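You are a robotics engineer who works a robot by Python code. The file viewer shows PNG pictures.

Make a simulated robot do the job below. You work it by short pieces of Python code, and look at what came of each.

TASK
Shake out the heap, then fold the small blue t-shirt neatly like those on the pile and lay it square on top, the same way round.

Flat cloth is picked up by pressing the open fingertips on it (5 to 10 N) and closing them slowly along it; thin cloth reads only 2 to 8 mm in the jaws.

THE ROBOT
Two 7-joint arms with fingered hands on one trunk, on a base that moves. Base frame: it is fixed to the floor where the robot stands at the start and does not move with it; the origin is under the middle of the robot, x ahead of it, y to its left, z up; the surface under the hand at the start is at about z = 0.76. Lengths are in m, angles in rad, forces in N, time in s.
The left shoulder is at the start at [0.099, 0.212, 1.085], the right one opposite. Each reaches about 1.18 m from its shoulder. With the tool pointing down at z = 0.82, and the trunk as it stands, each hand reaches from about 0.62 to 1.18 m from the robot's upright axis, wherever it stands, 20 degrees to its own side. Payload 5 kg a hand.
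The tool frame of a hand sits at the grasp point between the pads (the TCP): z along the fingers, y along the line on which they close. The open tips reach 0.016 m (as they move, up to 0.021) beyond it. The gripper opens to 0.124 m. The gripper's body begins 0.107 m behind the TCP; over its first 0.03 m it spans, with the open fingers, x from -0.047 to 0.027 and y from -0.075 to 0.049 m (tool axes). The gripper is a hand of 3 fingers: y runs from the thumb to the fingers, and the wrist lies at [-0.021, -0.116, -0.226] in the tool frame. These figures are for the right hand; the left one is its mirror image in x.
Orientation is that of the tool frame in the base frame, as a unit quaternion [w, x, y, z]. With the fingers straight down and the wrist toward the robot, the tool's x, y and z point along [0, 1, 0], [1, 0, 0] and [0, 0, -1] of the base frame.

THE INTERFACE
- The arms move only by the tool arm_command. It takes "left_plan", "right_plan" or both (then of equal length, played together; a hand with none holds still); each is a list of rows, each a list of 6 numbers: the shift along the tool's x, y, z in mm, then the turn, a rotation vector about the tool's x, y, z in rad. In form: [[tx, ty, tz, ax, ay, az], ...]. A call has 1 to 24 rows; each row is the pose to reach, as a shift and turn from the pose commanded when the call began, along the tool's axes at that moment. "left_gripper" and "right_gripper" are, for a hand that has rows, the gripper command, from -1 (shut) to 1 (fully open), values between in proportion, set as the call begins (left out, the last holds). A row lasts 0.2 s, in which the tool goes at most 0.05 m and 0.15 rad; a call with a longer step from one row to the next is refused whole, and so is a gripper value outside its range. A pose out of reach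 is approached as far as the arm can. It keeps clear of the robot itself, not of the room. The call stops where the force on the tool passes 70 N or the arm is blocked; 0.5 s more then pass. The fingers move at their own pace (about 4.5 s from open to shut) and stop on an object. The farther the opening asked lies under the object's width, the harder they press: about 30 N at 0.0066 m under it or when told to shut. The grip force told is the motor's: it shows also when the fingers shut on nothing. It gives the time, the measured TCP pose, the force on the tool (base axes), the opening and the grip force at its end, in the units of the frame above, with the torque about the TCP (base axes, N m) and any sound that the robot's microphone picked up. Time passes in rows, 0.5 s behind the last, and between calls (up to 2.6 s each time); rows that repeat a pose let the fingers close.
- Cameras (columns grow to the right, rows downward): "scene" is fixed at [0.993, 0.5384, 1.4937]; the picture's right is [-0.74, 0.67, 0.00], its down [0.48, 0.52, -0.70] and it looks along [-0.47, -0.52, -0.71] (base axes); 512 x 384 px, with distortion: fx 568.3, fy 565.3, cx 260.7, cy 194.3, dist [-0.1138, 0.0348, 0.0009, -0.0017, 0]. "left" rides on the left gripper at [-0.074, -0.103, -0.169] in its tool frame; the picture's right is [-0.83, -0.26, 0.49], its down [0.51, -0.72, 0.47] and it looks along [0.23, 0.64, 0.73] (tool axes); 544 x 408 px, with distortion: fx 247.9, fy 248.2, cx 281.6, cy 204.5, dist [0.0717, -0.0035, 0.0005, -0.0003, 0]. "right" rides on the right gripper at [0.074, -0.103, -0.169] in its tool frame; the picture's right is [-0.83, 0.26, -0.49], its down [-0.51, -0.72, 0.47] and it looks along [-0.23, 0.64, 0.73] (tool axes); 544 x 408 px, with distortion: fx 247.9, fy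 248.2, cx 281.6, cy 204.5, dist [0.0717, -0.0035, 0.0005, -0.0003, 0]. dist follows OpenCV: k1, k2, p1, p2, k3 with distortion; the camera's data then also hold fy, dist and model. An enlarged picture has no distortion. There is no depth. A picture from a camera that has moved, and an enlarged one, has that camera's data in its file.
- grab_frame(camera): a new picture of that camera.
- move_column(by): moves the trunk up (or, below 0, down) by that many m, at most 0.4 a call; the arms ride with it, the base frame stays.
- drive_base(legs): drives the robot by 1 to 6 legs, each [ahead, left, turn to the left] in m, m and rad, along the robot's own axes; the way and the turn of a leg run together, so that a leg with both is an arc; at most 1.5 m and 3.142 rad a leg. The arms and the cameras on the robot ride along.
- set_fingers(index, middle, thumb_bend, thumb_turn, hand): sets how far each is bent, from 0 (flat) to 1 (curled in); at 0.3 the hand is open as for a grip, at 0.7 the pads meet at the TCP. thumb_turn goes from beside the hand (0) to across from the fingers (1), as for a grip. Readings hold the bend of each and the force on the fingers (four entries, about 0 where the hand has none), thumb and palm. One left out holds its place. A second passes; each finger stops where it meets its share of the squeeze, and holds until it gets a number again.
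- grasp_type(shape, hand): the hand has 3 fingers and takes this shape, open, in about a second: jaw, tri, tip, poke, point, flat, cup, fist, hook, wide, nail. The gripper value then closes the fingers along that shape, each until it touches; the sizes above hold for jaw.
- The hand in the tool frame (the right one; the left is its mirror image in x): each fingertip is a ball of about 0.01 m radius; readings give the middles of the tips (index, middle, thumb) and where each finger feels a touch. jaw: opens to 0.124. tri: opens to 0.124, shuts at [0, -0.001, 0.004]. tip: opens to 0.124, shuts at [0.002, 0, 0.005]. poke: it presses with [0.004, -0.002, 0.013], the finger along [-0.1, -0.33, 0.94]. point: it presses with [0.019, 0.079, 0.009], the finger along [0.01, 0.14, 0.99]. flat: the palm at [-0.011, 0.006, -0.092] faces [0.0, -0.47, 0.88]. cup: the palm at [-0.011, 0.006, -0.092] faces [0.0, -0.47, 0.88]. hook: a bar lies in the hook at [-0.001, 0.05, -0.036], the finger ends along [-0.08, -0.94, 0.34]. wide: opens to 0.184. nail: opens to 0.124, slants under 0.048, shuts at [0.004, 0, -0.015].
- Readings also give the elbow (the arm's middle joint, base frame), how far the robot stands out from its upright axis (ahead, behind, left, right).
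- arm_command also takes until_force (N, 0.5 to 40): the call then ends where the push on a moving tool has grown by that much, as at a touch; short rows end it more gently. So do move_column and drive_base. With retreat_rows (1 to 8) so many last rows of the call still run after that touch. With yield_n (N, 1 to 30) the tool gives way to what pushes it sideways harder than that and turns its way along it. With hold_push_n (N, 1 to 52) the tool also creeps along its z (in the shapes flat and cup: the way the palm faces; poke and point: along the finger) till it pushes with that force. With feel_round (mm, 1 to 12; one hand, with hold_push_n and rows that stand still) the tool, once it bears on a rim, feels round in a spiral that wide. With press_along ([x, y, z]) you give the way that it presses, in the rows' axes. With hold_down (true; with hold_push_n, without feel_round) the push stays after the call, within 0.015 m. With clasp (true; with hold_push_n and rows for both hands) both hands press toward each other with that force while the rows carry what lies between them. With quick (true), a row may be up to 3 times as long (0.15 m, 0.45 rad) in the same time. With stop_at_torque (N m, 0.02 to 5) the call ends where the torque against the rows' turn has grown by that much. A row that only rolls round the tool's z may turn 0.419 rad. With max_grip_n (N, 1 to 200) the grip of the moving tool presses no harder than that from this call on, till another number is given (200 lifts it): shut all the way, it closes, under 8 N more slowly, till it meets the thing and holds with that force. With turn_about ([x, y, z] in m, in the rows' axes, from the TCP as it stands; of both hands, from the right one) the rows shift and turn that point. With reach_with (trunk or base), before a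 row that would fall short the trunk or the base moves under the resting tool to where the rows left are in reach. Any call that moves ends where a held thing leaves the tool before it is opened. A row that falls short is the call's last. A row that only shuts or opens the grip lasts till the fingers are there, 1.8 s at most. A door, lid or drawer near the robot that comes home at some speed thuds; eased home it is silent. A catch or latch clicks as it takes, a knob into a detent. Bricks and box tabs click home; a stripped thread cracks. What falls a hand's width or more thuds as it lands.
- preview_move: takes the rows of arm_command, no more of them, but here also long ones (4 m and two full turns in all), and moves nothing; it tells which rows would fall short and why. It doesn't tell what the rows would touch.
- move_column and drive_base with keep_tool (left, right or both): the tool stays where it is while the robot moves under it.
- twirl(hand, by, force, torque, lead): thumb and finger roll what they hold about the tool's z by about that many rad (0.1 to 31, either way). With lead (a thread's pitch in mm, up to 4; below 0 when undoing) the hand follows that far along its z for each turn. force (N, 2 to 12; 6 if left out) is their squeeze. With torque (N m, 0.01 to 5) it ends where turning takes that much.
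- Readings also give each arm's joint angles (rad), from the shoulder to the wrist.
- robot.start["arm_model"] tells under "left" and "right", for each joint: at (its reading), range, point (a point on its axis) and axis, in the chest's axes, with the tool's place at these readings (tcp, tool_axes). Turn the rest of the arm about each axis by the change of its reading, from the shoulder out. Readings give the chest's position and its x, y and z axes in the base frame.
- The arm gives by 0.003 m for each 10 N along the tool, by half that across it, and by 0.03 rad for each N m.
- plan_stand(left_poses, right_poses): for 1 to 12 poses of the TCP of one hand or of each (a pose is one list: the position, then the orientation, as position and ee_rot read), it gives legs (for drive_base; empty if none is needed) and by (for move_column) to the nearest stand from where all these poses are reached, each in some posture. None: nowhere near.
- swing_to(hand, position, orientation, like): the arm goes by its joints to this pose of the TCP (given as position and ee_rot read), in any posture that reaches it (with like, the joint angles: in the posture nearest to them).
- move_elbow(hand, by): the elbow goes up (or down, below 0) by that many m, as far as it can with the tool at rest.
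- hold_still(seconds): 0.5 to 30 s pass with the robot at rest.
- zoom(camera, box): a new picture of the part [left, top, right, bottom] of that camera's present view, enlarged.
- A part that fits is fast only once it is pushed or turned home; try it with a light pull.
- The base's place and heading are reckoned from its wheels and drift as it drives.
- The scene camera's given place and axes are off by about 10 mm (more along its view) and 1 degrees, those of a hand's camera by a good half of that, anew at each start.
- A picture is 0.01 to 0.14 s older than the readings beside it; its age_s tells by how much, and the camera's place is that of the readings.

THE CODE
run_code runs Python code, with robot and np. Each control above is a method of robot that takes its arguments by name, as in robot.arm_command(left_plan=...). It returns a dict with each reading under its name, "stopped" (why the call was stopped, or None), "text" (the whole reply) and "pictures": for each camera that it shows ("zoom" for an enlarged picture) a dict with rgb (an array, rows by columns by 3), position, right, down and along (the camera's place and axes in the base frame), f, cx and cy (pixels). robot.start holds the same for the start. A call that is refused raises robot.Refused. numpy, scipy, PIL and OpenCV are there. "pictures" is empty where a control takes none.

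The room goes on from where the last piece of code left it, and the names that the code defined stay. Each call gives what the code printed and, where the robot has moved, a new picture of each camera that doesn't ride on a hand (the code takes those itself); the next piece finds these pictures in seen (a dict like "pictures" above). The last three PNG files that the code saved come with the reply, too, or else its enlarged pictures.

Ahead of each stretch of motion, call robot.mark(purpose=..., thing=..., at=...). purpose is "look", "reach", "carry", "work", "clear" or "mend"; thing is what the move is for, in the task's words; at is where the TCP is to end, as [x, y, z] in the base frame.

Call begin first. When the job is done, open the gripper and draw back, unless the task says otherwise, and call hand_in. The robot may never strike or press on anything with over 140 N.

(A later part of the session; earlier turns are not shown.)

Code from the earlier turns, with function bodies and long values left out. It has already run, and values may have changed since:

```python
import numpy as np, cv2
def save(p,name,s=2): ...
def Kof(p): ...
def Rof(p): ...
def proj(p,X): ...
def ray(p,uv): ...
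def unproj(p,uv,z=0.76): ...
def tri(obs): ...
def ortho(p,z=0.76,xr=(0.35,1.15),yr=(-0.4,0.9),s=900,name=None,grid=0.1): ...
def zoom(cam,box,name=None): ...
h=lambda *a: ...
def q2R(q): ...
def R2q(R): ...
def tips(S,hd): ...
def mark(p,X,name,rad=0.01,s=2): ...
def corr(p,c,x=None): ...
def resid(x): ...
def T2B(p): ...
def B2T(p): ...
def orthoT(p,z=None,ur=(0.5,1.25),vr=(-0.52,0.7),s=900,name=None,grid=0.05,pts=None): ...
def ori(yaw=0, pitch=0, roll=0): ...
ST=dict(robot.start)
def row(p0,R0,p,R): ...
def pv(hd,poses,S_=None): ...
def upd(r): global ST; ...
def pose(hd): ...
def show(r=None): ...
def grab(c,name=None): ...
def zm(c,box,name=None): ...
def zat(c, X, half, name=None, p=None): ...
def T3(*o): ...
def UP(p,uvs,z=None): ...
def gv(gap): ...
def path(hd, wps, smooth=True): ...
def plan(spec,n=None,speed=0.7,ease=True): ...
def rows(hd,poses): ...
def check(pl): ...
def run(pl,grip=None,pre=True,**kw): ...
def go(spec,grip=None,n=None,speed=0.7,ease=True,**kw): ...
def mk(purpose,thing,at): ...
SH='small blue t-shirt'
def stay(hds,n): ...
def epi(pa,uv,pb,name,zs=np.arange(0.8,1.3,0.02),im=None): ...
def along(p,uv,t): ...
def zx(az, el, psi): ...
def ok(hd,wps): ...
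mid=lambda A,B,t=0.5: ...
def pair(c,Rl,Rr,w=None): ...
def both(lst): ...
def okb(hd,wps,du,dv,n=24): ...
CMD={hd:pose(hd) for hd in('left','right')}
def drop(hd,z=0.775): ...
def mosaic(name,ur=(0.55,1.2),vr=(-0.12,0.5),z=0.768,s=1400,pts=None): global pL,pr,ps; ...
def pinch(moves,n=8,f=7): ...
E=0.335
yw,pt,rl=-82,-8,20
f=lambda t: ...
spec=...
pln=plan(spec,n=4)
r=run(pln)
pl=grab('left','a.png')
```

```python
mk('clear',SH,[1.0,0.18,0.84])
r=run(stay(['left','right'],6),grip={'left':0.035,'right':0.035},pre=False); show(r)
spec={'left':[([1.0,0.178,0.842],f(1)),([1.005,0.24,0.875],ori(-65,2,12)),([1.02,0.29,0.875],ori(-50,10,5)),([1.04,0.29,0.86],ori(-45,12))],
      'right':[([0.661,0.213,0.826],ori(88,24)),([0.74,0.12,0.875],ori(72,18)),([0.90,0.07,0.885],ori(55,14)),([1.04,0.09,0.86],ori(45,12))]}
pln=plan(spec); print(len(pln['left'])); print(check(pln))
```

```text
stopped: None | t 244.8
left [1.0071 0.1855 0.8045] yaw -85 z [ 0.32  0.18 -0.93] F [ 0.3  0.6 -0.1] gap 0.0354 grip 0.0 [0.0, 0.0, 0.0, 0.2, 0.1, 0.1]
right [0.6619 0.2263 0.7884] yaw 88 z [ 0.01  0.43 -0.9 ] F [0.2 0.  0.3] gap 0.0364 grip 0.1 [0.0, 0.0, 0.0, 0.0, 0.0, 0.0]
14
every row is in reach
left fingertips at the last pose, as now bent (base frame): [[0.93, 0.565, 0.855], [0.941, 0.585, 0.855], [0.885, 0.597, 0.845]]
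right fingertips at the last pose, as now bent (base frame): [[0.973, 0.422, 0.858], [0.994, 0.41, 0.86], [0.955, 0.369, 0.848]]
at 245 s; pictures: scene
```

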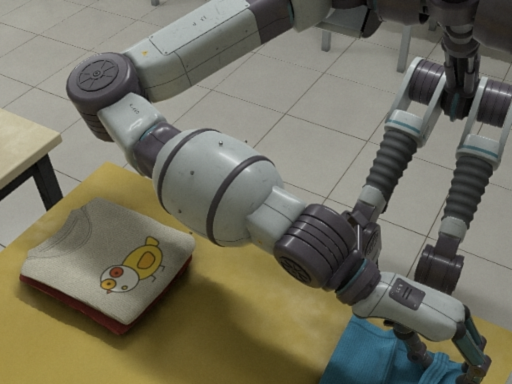

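```python
mk('reach','collar end of the '+SH,[1.07,0.265,0.79])
p1=plan({h:spec[h][:2] for h in spec},n=7)
r=run(p1); show(r)
pl1=grab('left','a.png'); pr1=grab('right','b.png')
orthoT(pr1,0.772,(0.58,1.18),(-0.12,0.48),1500,'c.png')
```

```text
stopped: None | t 246.7
left [1.0057 0.24   0.8691] yaw -64 z [ 0.2   0.06 -0.98] F [0.  0.  0.2] gap 0.0354 grip 0.1 [0.0, 0.0, 0.0, 0.0, 0.0, 0.0]
right [0.7409 0.12   0.8728] yaw 72 z [ 0.1   0.29 -0.95] F [-0.4  0.2  0.1] gap 0.0364 grip 0.0 [0.0, 0.0, 0.1, 0.1, 0.1, 0.0]
at 247 s; pictures: scene, a.png, b.png, c.png
```

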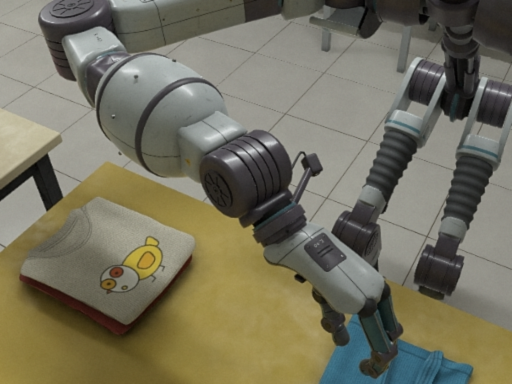

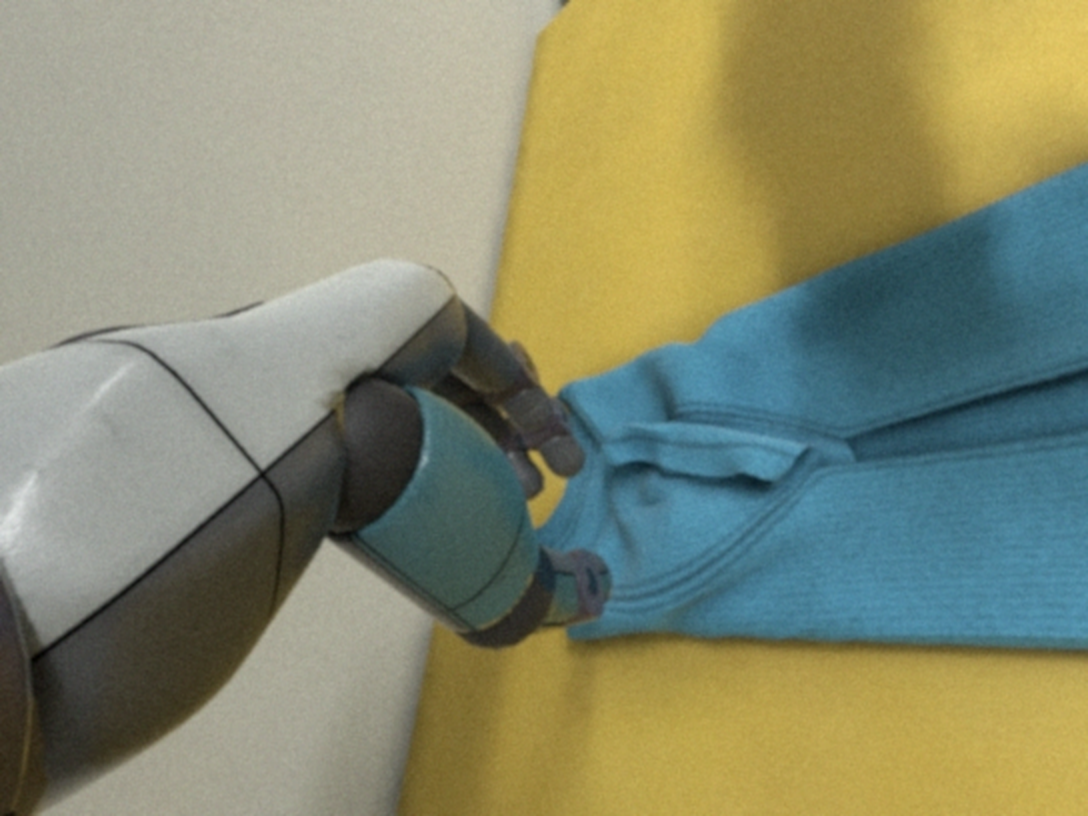

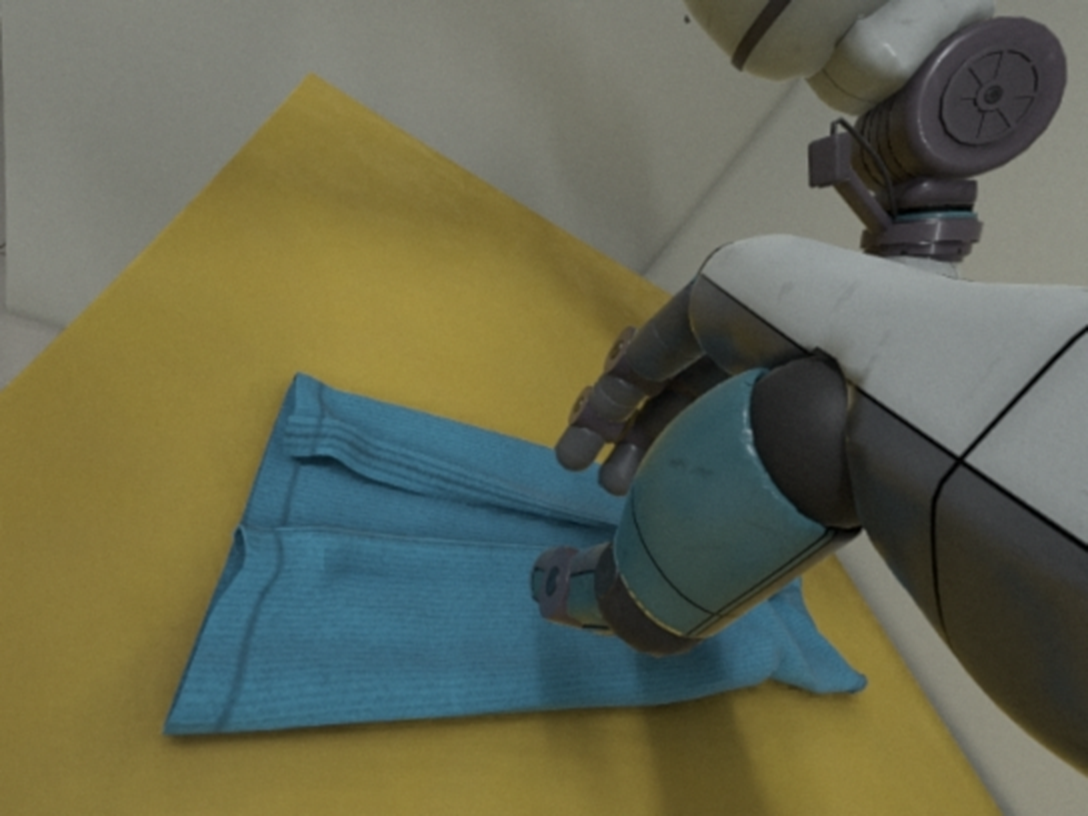

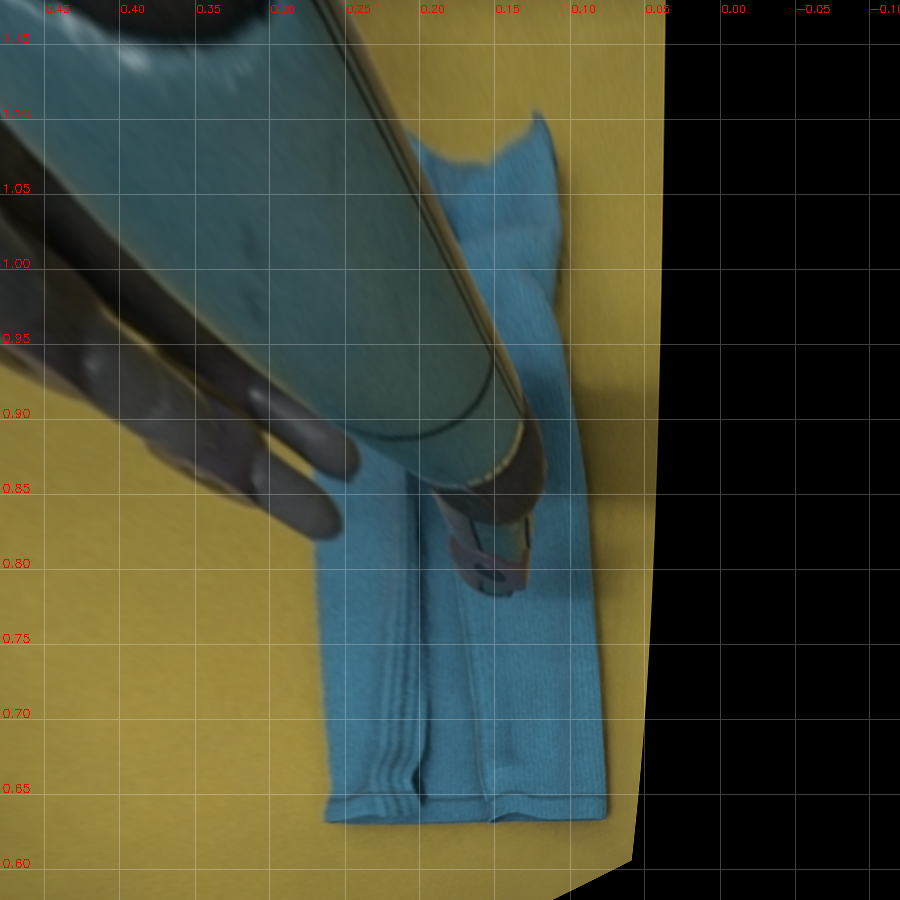

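```python
p2=plan({'left':[([1.025,0.28,0.865],ori(-52,10,4)),([1.05,0.285,0.845],ori(-45,12))],'right':[([0.90,0.07,0.88],ori(55,14)),([1.05,0.095,0.845],ori(45,12))]})
r=run(p2); show(r)
pl=grab('left','a.png'); pr=grab('right','b.png')
A=orthoT(pl,0.775,(0.9,1.2),(0.04,0.34),2400,'c.png',grid=0.02)
from PIL import Image
i1=Image.open('c.png').copy(); orthoT(pr,0.775,(0.9,1.2),(0.04,0.34),2400,'c.png',grid=0.02); i2=Image.open('c.png').copy()
im=Image.new('RGB',(i1.width*2,i1.height)); im.paste(i1,(0,0)); im.paste(i2,(i1.width,0)); im.save('c.png')
```

```text
stopped: None | t 249.4
left [1.0508 0.2851 0.84  ] yaw -45 z [ 0.15 -0.14 -0.98] F [0.3 0.3 0. ] gap 0.0354 grip 0.0 [0.0, 0.0, 0.1, 0.0, 0.0, 0.0]
right [1.0507 0.0936 0.8429] yaw 45 z [ 0.14  0.14 -0.98] F [-0.   0.3  0.4] gap 0.0364 grip 0.0 [0.0, 0.2, 0.0, 0.1, 0.1, 0.0]
at 249 s; pictures: scene, a.png, b.png, c.png
```

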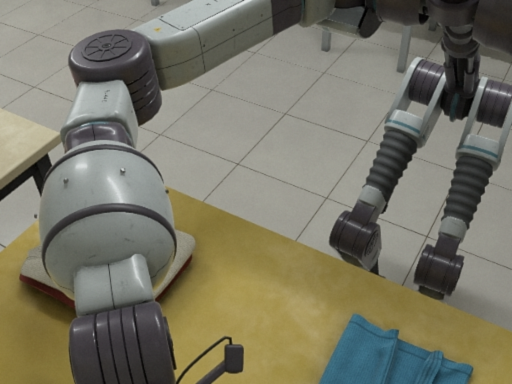

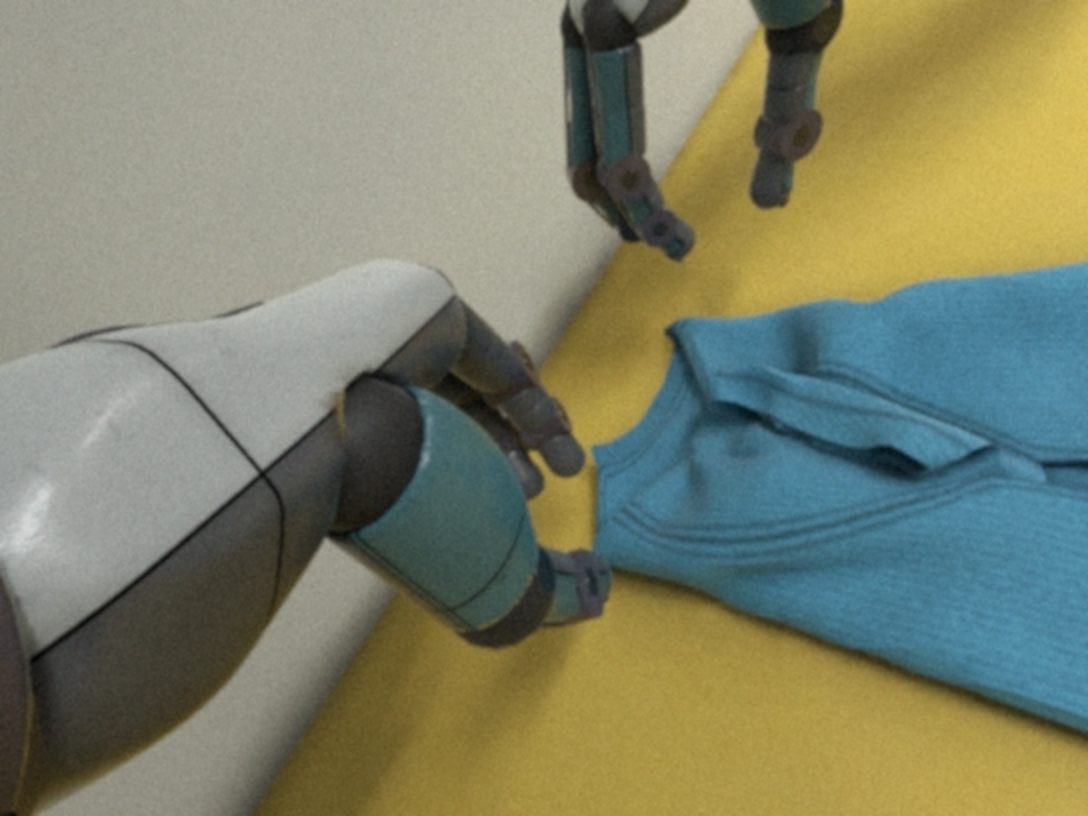

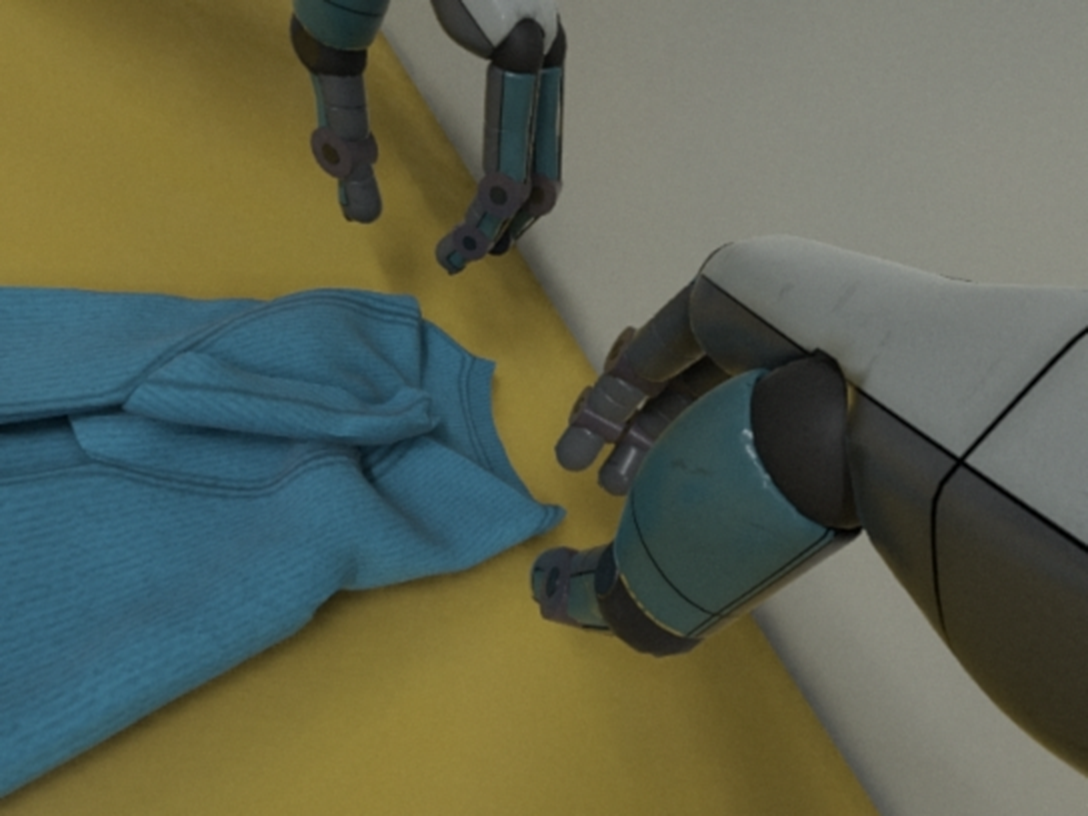

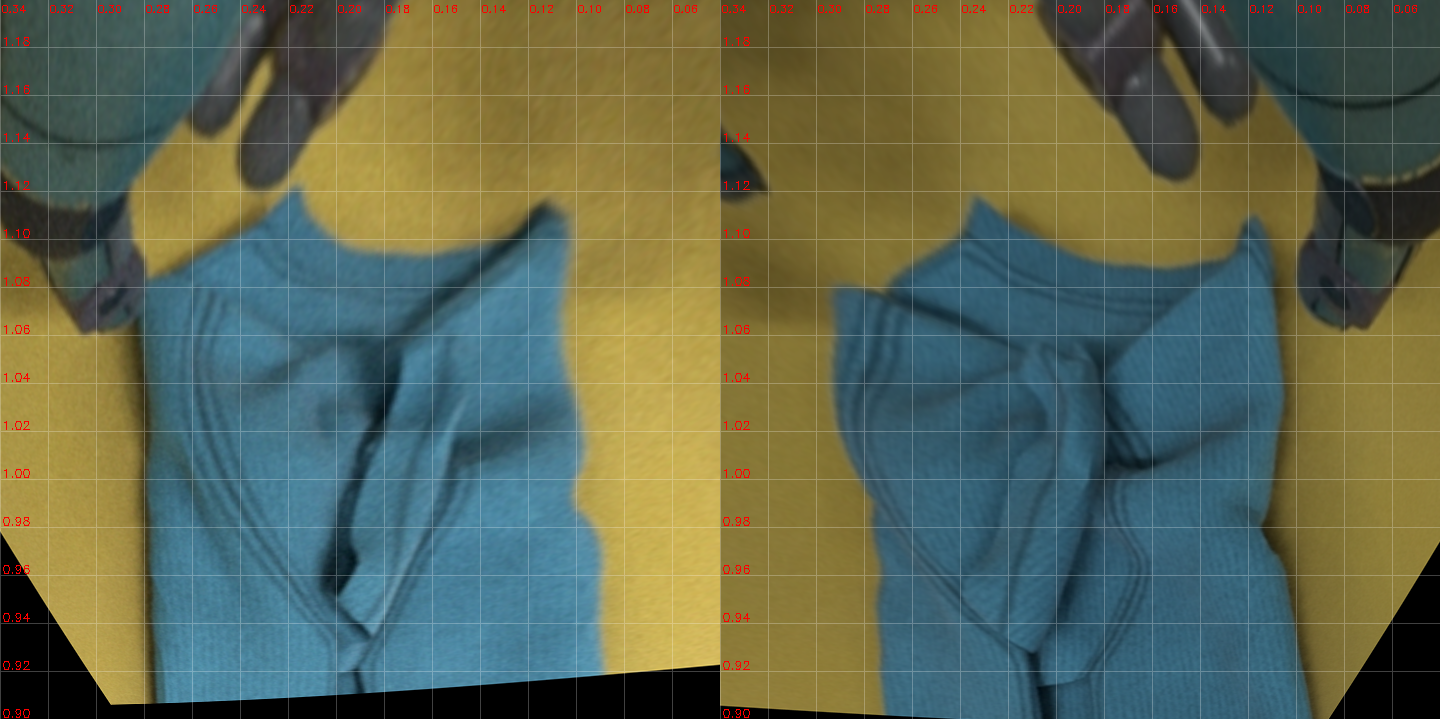

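```python
from scipy.spatial.transform import Rotation as Rot
def tiltu(R,deg): return Rot.from_rotvec([0,-np.radians(deg),0]).as_matrix()@R
print(np.round(tiltu(ori(45,10),30)[:,2],2))
gL=np.array([1.0615,0.2725,0.785]); gR=np.array([1.0695,0.1175,0.782])
def foldpath(phi,yw=45):
    us=[1.05,1.005,0.94,0.87,0.79,0.725,0.69,0.675]; zs=[0.825,0.87,0.903,0.915,0.903,0.868,0.83,0.806]
    ts=[0.1,0.25,0.45,0.6,0.75,0.9,0.97,1.0]
    L=[];R=[]
    for u,z,t in zip(us,zs,ts):
        c=0.195+(0.171-0.195)*(1.066-u)/(1.066-0.675)
        y=45+(yw-45)*t
        L.append(([u-0.0035,c+0.078,z],tiltu(ori(-y,10),phi*t))); R.append(([u+0.0035,c-0.078,z-0.003],tiltu(ori(y,10),phi*t)))
    return L,R
for phi,yw in ((40,45),(30,45),(20,45),(40,60),(30,60)):
    L,R=foldpath(phi,yw)
    print(phi,yw,check(plan({'left':[(gL,ori(-45,10))]+L,'right':[(gR,ori(45,10))]+R},n=22))[:300])
```

```text
[ 0.6   0.12 -0.79]
40 45 every row is in reach
left fingertips at the last pose, as now bent (base frame): [[0.587, 0.415, 0.81], [0.595, 0.434, 0.821], [0.555, 0.451, 0.782]]
right fingertips at the last pose, as now bent (base frame): [[0.624, 0.317, 0.809], [0.64, 0.304, 0.821], [0.618, 0.268, 0.782]]
30 45 every row is in reach
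left fingertips at the last pose, as now bent (base frame): [[0.588, 0.415, 0.808], [0.598, 0.434, 0.816], [0.552, 0.45, 0.784]]
right fingertips at the last pose, as now bent (base frame): [[0.625, 0.317, 0.808], [0.643, 0.305, 0.817], [0.615, 0.267, 0.784]]
20 45 every row is in reach
left fingertips at the last pose, as now bent (base frame): [[0.589, 0.416, 0.806], [0.6, 0.435, 0.812], [0.549, 0.449, 0.786]]
right fingertips at the last pose, as now bent (base frame): [[0.626, 0.318, 0.805], [0.645, 0.306, 0.812], [0.612, 0.266, 0.786]]
40 60 every row is in reach
left fingertips at the last pose, as now bent (base frame): [[0.583, 0.411, 0.805], [0.594, 0.425, 0.819], [0.558, 0.456, 0.786]]
right fingertips at the last pose, as now bent (base frame): [[0.618, 0.318, 0.805], [0.636, 0.311, 0.819], [0.624, 0.265, 0.786]]
30 60 every row is in reach
left fingertips at the last pose, as now bent (base frame): [[0.583, 0.411, 0.804], [0.597, 0.426, 0.815], [0.555, 0.456, 0.787]]
right fingertips at the last pose, as now bent (base frame): [[0.618, 0.318, 0.804], [0.638, 0.312, 0.815], [0.621, 0.264, 0.787]]
at 249 s; pictures: scene
```

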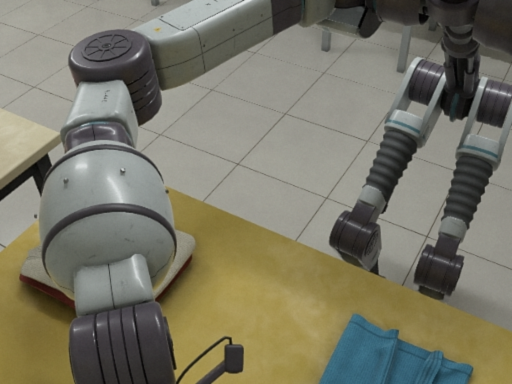

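```python
r=go({'left':[([1.058,0.276,0.815],ori(-45,10)),(gL+[0,0,0.008],None)],'right':[([1.065,0.112,0.815],ori(45,10)),(gR+[0,0,0.006],None)]},n=5)
r=run(stay(['left','right'],4),pre=False,hold_push_n=7); show(r)
for hd in ('left','right'): print(np.round(B2T(np.array(tips(ST,hd))),4))
zm('left',[230,170,410,330],'a.png'); zm('right',[190,170,370,330],'b.png')
```

```text
stopped: None | t 251.8
left [1.0626 0.2721 0.7856] yaw -45 z [ 0.12 -0.12 -0.99] F [-1.4  1.4  6.7] gap 0.0355 grip 0.1 [0.0, 0.1, 0.0, 0.0, 6.8, 0.0]
right [1.0702 0.1175 0.7809] yaw 45 z [ 0.12  0.11 -0.99] F [-0.6 -1.3  6.5] gap 0.0366 grip 0.0 [0.1, 0.0, 0.1, 0.0, 6.0, 0.0]
[[1.0763 0.2473 0.7845]
 [1.0935 0.2632 0.7854]
 [1.0432 0.2908 0.7769]]
[[1.0837 0.1434 0.7809]
 [1.0999 0.1262 0.7819]
 [1.0504 0.0982 0.7733]]
at 252 s; pictures: scene, a.png, b.png
```

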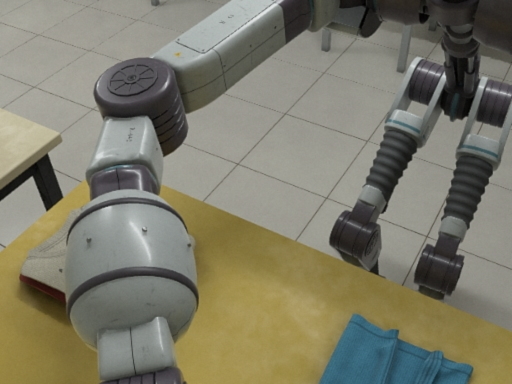

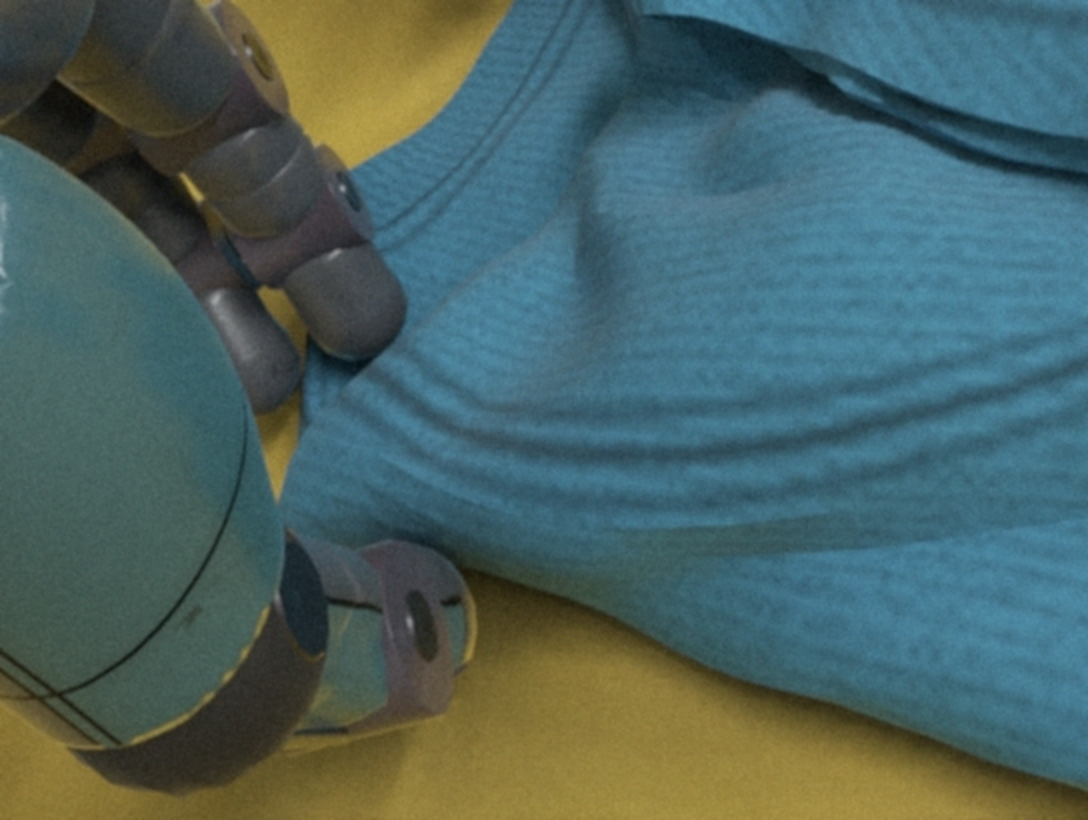

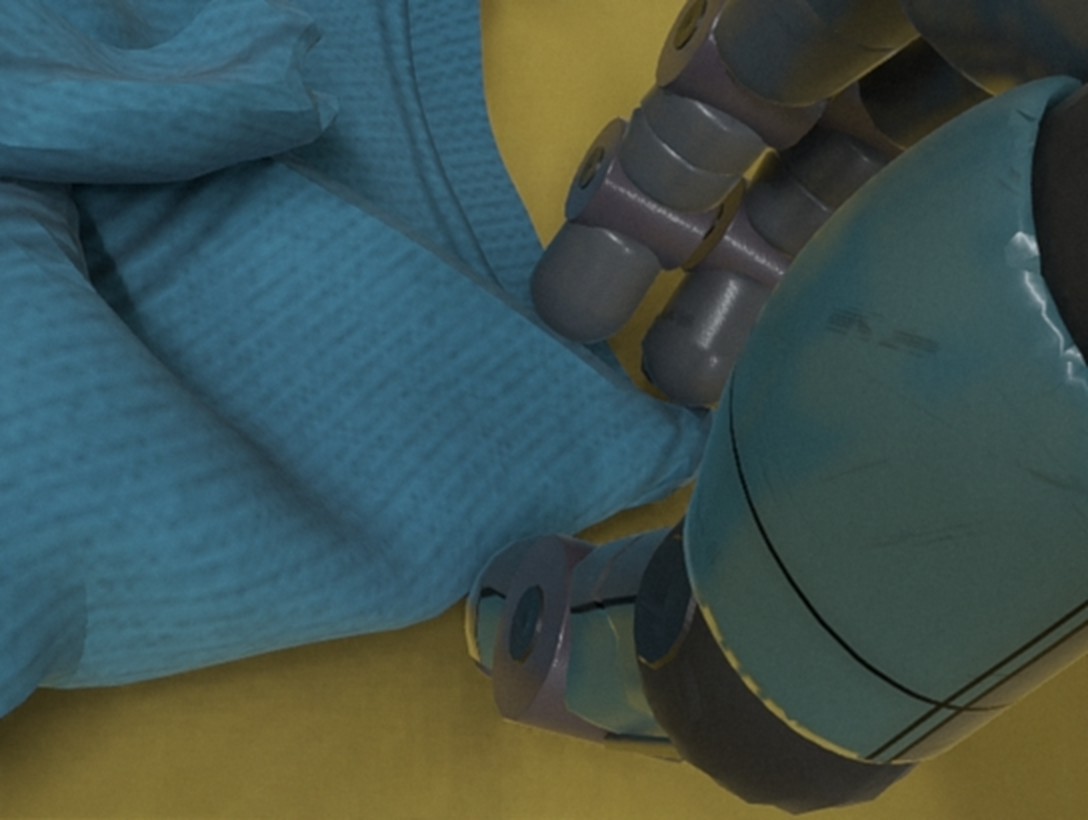

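```python
pl_={}
for hd,s in (('left',-1),('right',1)):
    p=CMD[hd][0].copy()
    pl_[hd]=[(p+np.array([0.004,s*0.003,0])*min(1,(i+1)/6),ori(s*45,10-4*min(1,(i+1)/2))) for i in range(8)]
t0=plan({'left':[(CMD['left'][0]+[0,0,0.01],None)]},n=2); print(type(t0['left'][0]),[np.shape(x) for x in t0['left'][0]])
r=run(pl_,grip={'left':0.0,'right':0.0},pre=False,hold_push_n=7); show(r)
zm('left',[230,170,410,330],'a.png'); zm('right',[190,170,370,330],'b.png')
```

```text
<class 'tuple'> [(3,), (3, 3)]
stopped: None | t 254.0
left [1.0661 0.2691 0.7828] yaw -45 z [ 0.08 -0.07 -0.99] F [-0.8  1.8  5.7] gap 0.0 grip 30.2 [0.1, 0.0, 0.0, 0.0, 4.9, 0.0]
right [1.0746 0.1206 0.7792] yaw 45 z [ 0.07  0.07 -0.99] F [-1.8 -1.4  8.1] gap 0.0 grip 30.2 [0.0, 0.1, 0.0, 0.0, 7.6, 0.0]
at 254 s; pictures: scene, a.png, b.png
```

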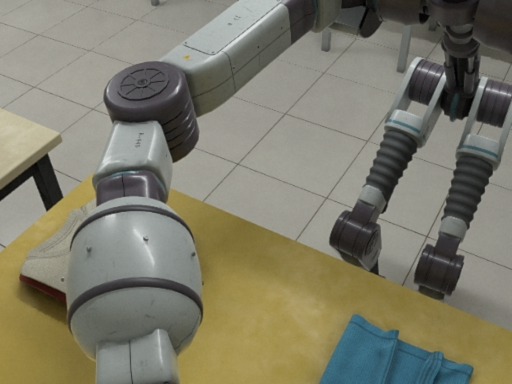

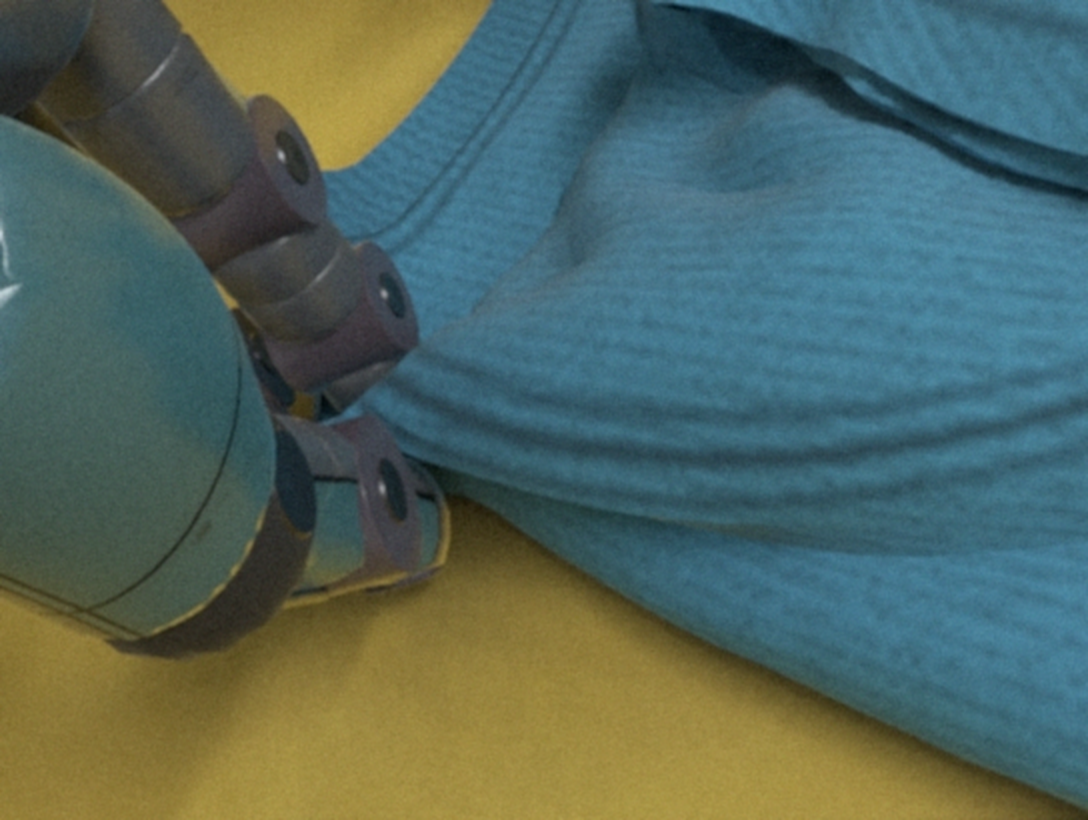

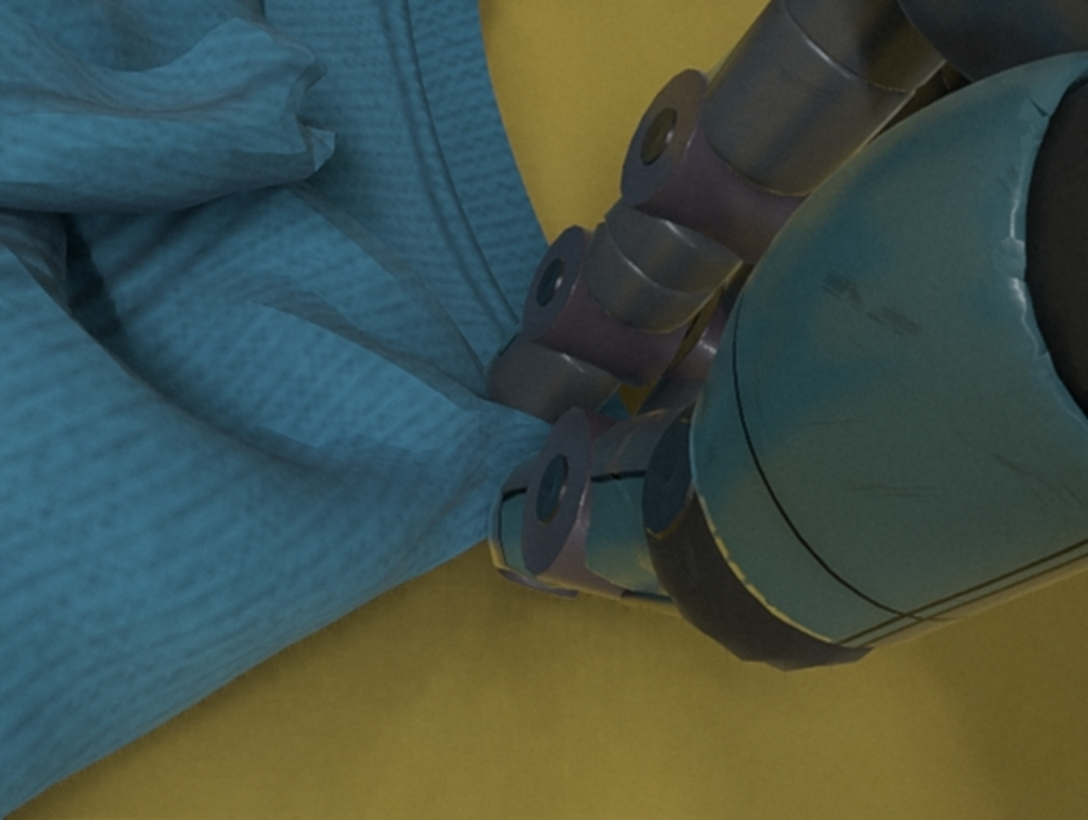

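```python
def foldpath(phi,uf=0.671):
    us=[1.057,1.012,0.945,0.87,0.79,0.722,0.687,uf]; zs=[0.825,0.87,0.903,0.915,0.903,0.868,0.83,0.806]
    ts=[0.1,0.25,0.45,0.6,0.75,0.9,0.97,1.0]
    L=[];R=[]
    for u,z,t in zip(us,zs,ts):
        c=0.195+(0.171-0.195)*(1.07-u)/(1.07-uf); hw=0.0745+0.0045*min(1,2*t)
        L.append(([u-0.0035,c+hw,z+0.002],tiltu(ori(-45,6+4*t),phi*t))); R.append(([u+0.0035,c-hw,z-0.003],tiltu(ori(45,6+4*t),phi*t)))
    return L,R
L,R=foldpath(35)
mk('work',SH,[0.671,0.25,0.806])
pln=plan({'left':L[:5],'right':R[:5]}); print(len(pln['left']),check(pln)[:200])
r=run(pln); show(r)
pl=grab('left','a.png'); pr=grab('right','b.png'); ps=grab('scene','c.png')
```

```text
10 every row is in reach
left fingertips at the last pose, as now bent (base frame): [[0.682, 0.468, 0.896], [0.686, 0.492, 0.903], [0.671, 0.484, 0.891]]
right fingertips at the last pose, as now bent (
stopped: None | t 257.0
left [0.7885 0.2573 0.9012] yaw -42 z [ 0.53 -0.12 -0.84] F [ 0.5 -0.1 -0.5] gap 0.0 grip 29.9 [0.0, 0.0, 0.0, 0.0, 0.0, 0.0]
right [0.7947 0.099  0.8937] yaw 42 z [ 0.54  0.11 -0.83] F [0.1 0.4 0. ] gap 0.0 grip 30.1 [0.0, 0.0, 0.1, 0.0, 0.0, 0.1]
at 258 s; pictures: scene, a.png, b.png, c.png
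```

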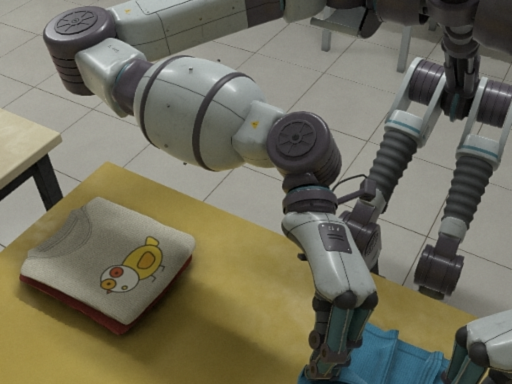

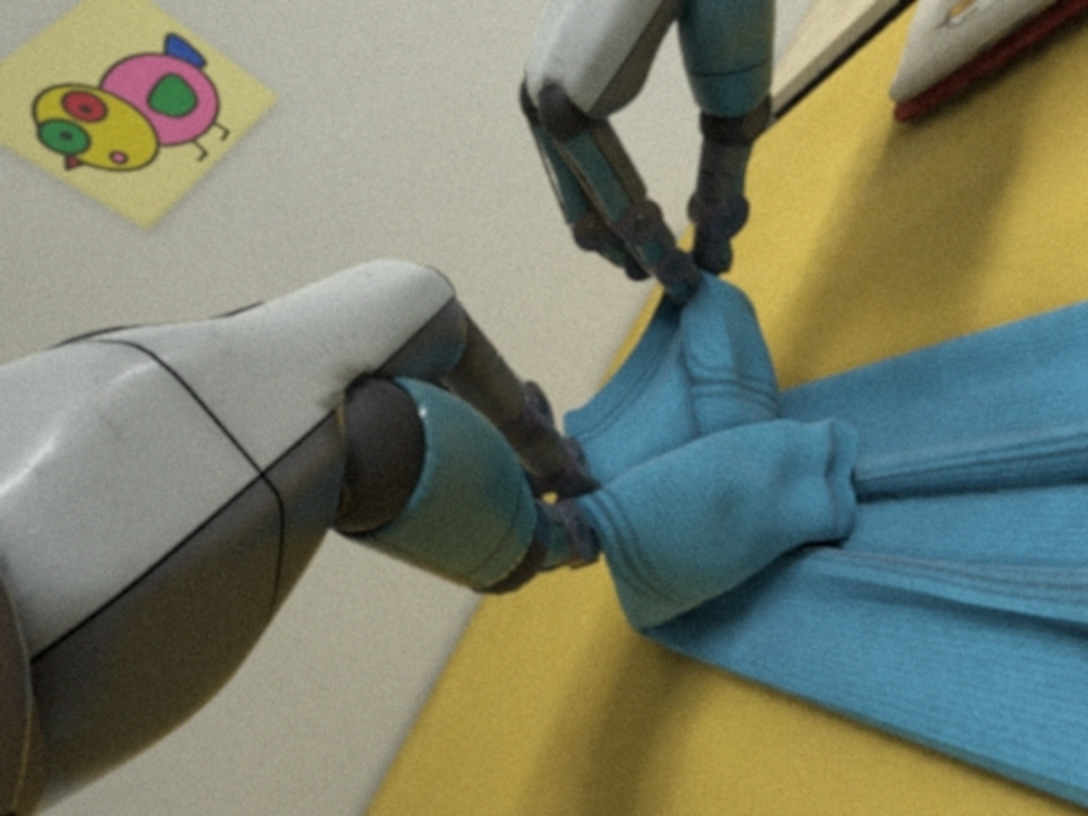

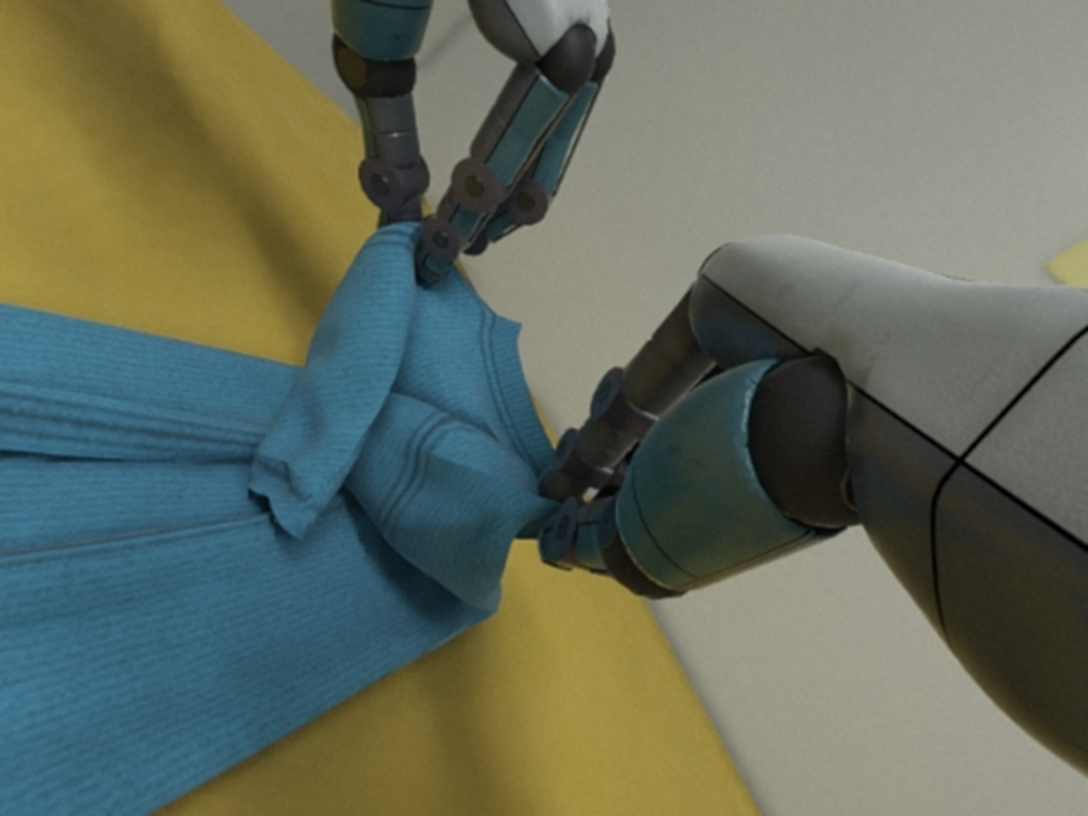

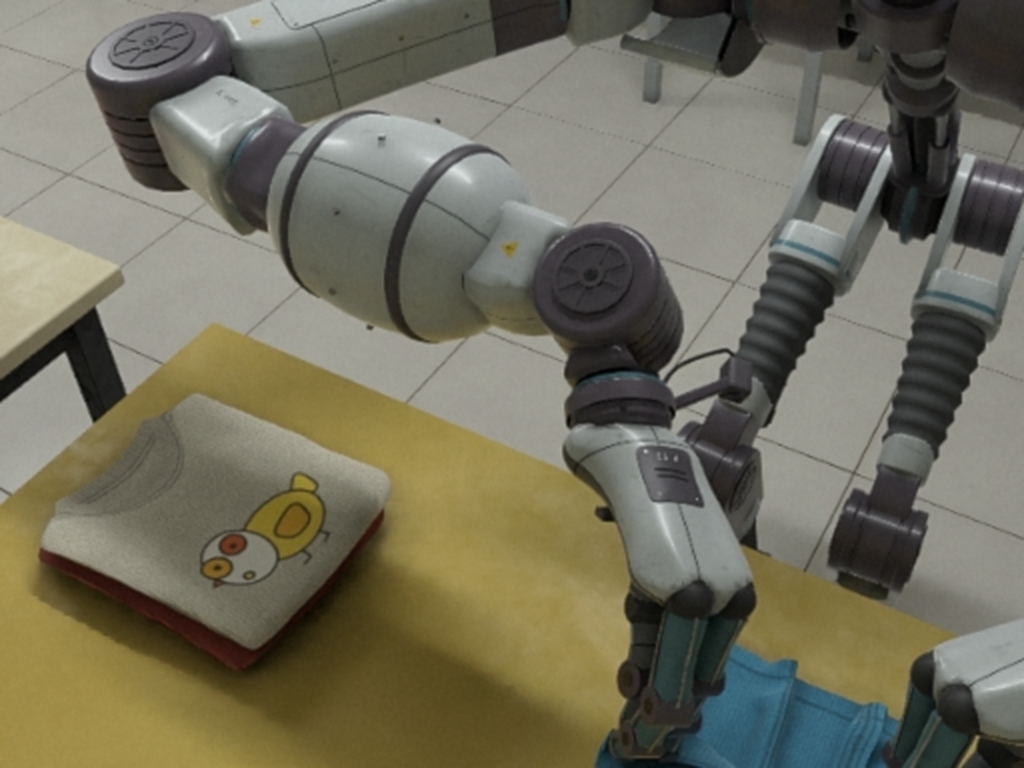

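```python
for nm,a,b in (('collar tip',(567,413),(520,322)),('cuff top',(838,420),(297,538)),('cuff other',(848,538),(252,492)),('r seam',(690,385),(428,418))):
    print(nm,T3((pl,a),(pr,b)))
zm('left',[250,120,450,330],'a.png'); zm('right',[110,100,310,320],'b.png')
```

```text
collar tip (array([0.8219, 0.2055, 0.9079]), array([0.0036, 0.0036]))
cuff top (array([0.7605, 0.1463, 0.7997]), array([0.0083, 0.0083]))
cuff other (array([0.7734, 0.1894, 0.7625]), array([0.0053, 0.0053]))
r seam (array([0.7839, 0.1687, 0.8653]), array([0.01, 0.01]))
at 260 s; pictures: a.png, b.png
```

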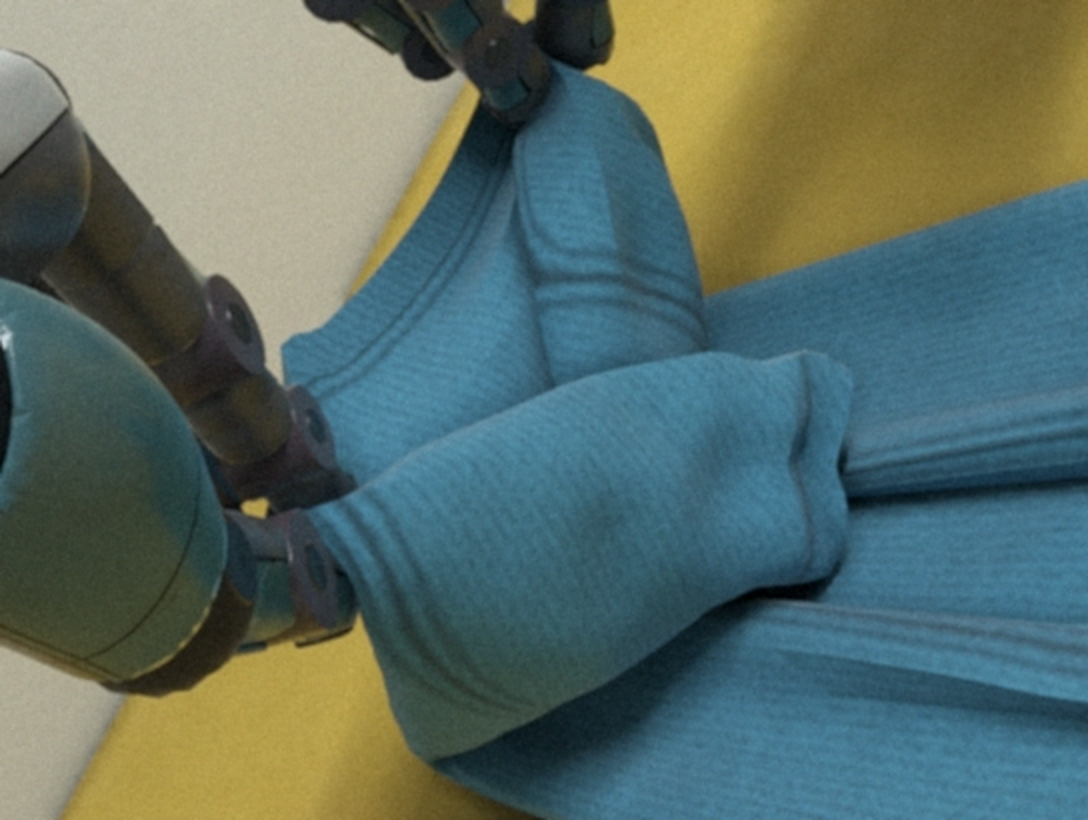

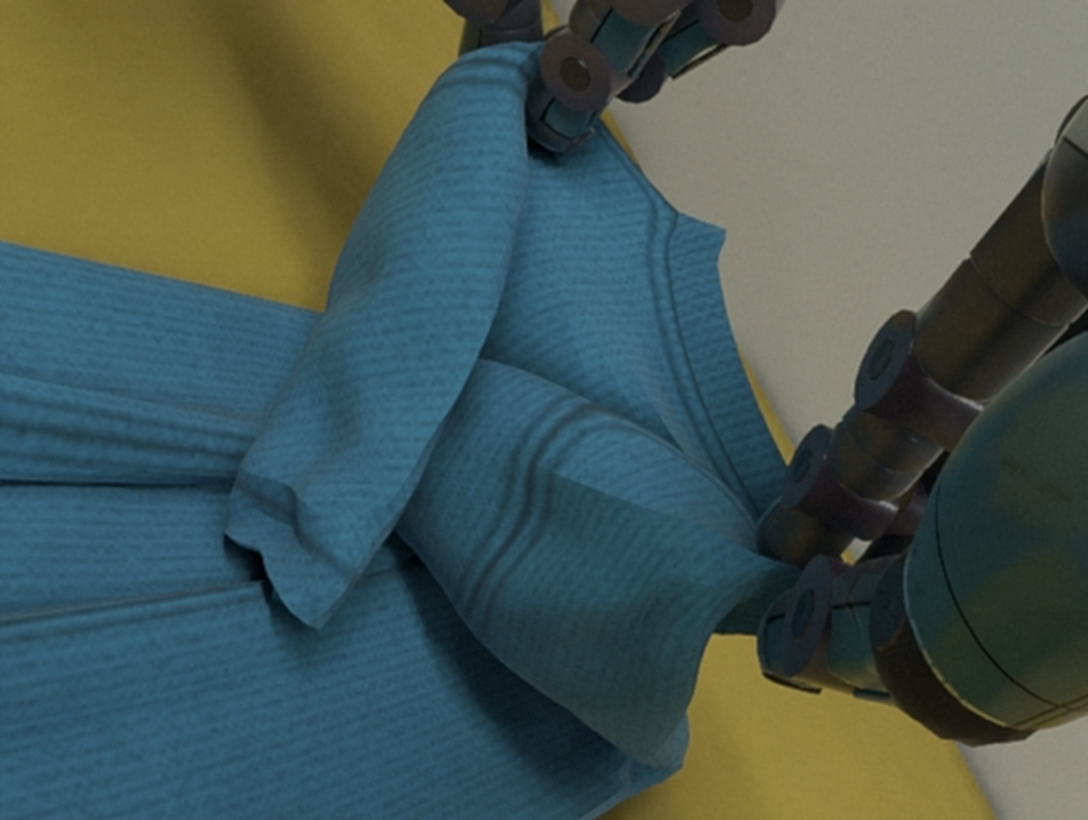

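```python
def P(u,z,phi,c,hw=0.079):
    return ([u-0.0035,c+hw,z+0.002],tiltu(ori(-45,10),phi)),([u+0.0035,c-hw,z-0.002],tiltu(ori(45,10),phi))
w=[P(0.725,0.872,35,0.174),P(0.688,0.836,40,0.172),P(0.672,0.812,42,0.171)]
pln=plan({'left':[a for a,b in w],'right':[b for a,b in w]},n=7); print(check(pln))
r=run(pln); show(r)
pl=grab('left','a.png'); pr=grab('right','b.png'); ps=grab('scene','c.png')
```

```text
every row is in reach
left fingertips at the last pose, as now bent (base frame): [[0.572, 0.425, 0.806], [0.574, 0.448, 0.815], [0.563, 0.443, 0.8]]
right fingertips at the last pose, as now bent (base frame): [[0.617, 0.301, 0.799], [0.635, 0.287, 0.811], [0.619, 0.28, 0.792]]
stopped: None | t 261.5
left [0.6703 0.25   0.8099] yaw -37 z [ 0.75 -0.13 -0.65] F [0.7 0.1 0. ] gap 0.0 grip 29.5 [0.0, 0.1, 0.0, 0.1, 0.0, 0.0]
right [0.6763 0.0928 0.8037] yaw 37 z [ 0.75  0.12 -0.65] F [-0.   0.2  0.3] gap 0.0 grip 30.1 [0.0, 0.0, 0.0, 0.1, 0.0, 0.0]
at 262 s; pictures: scene, a.png, b.png, c.png
```

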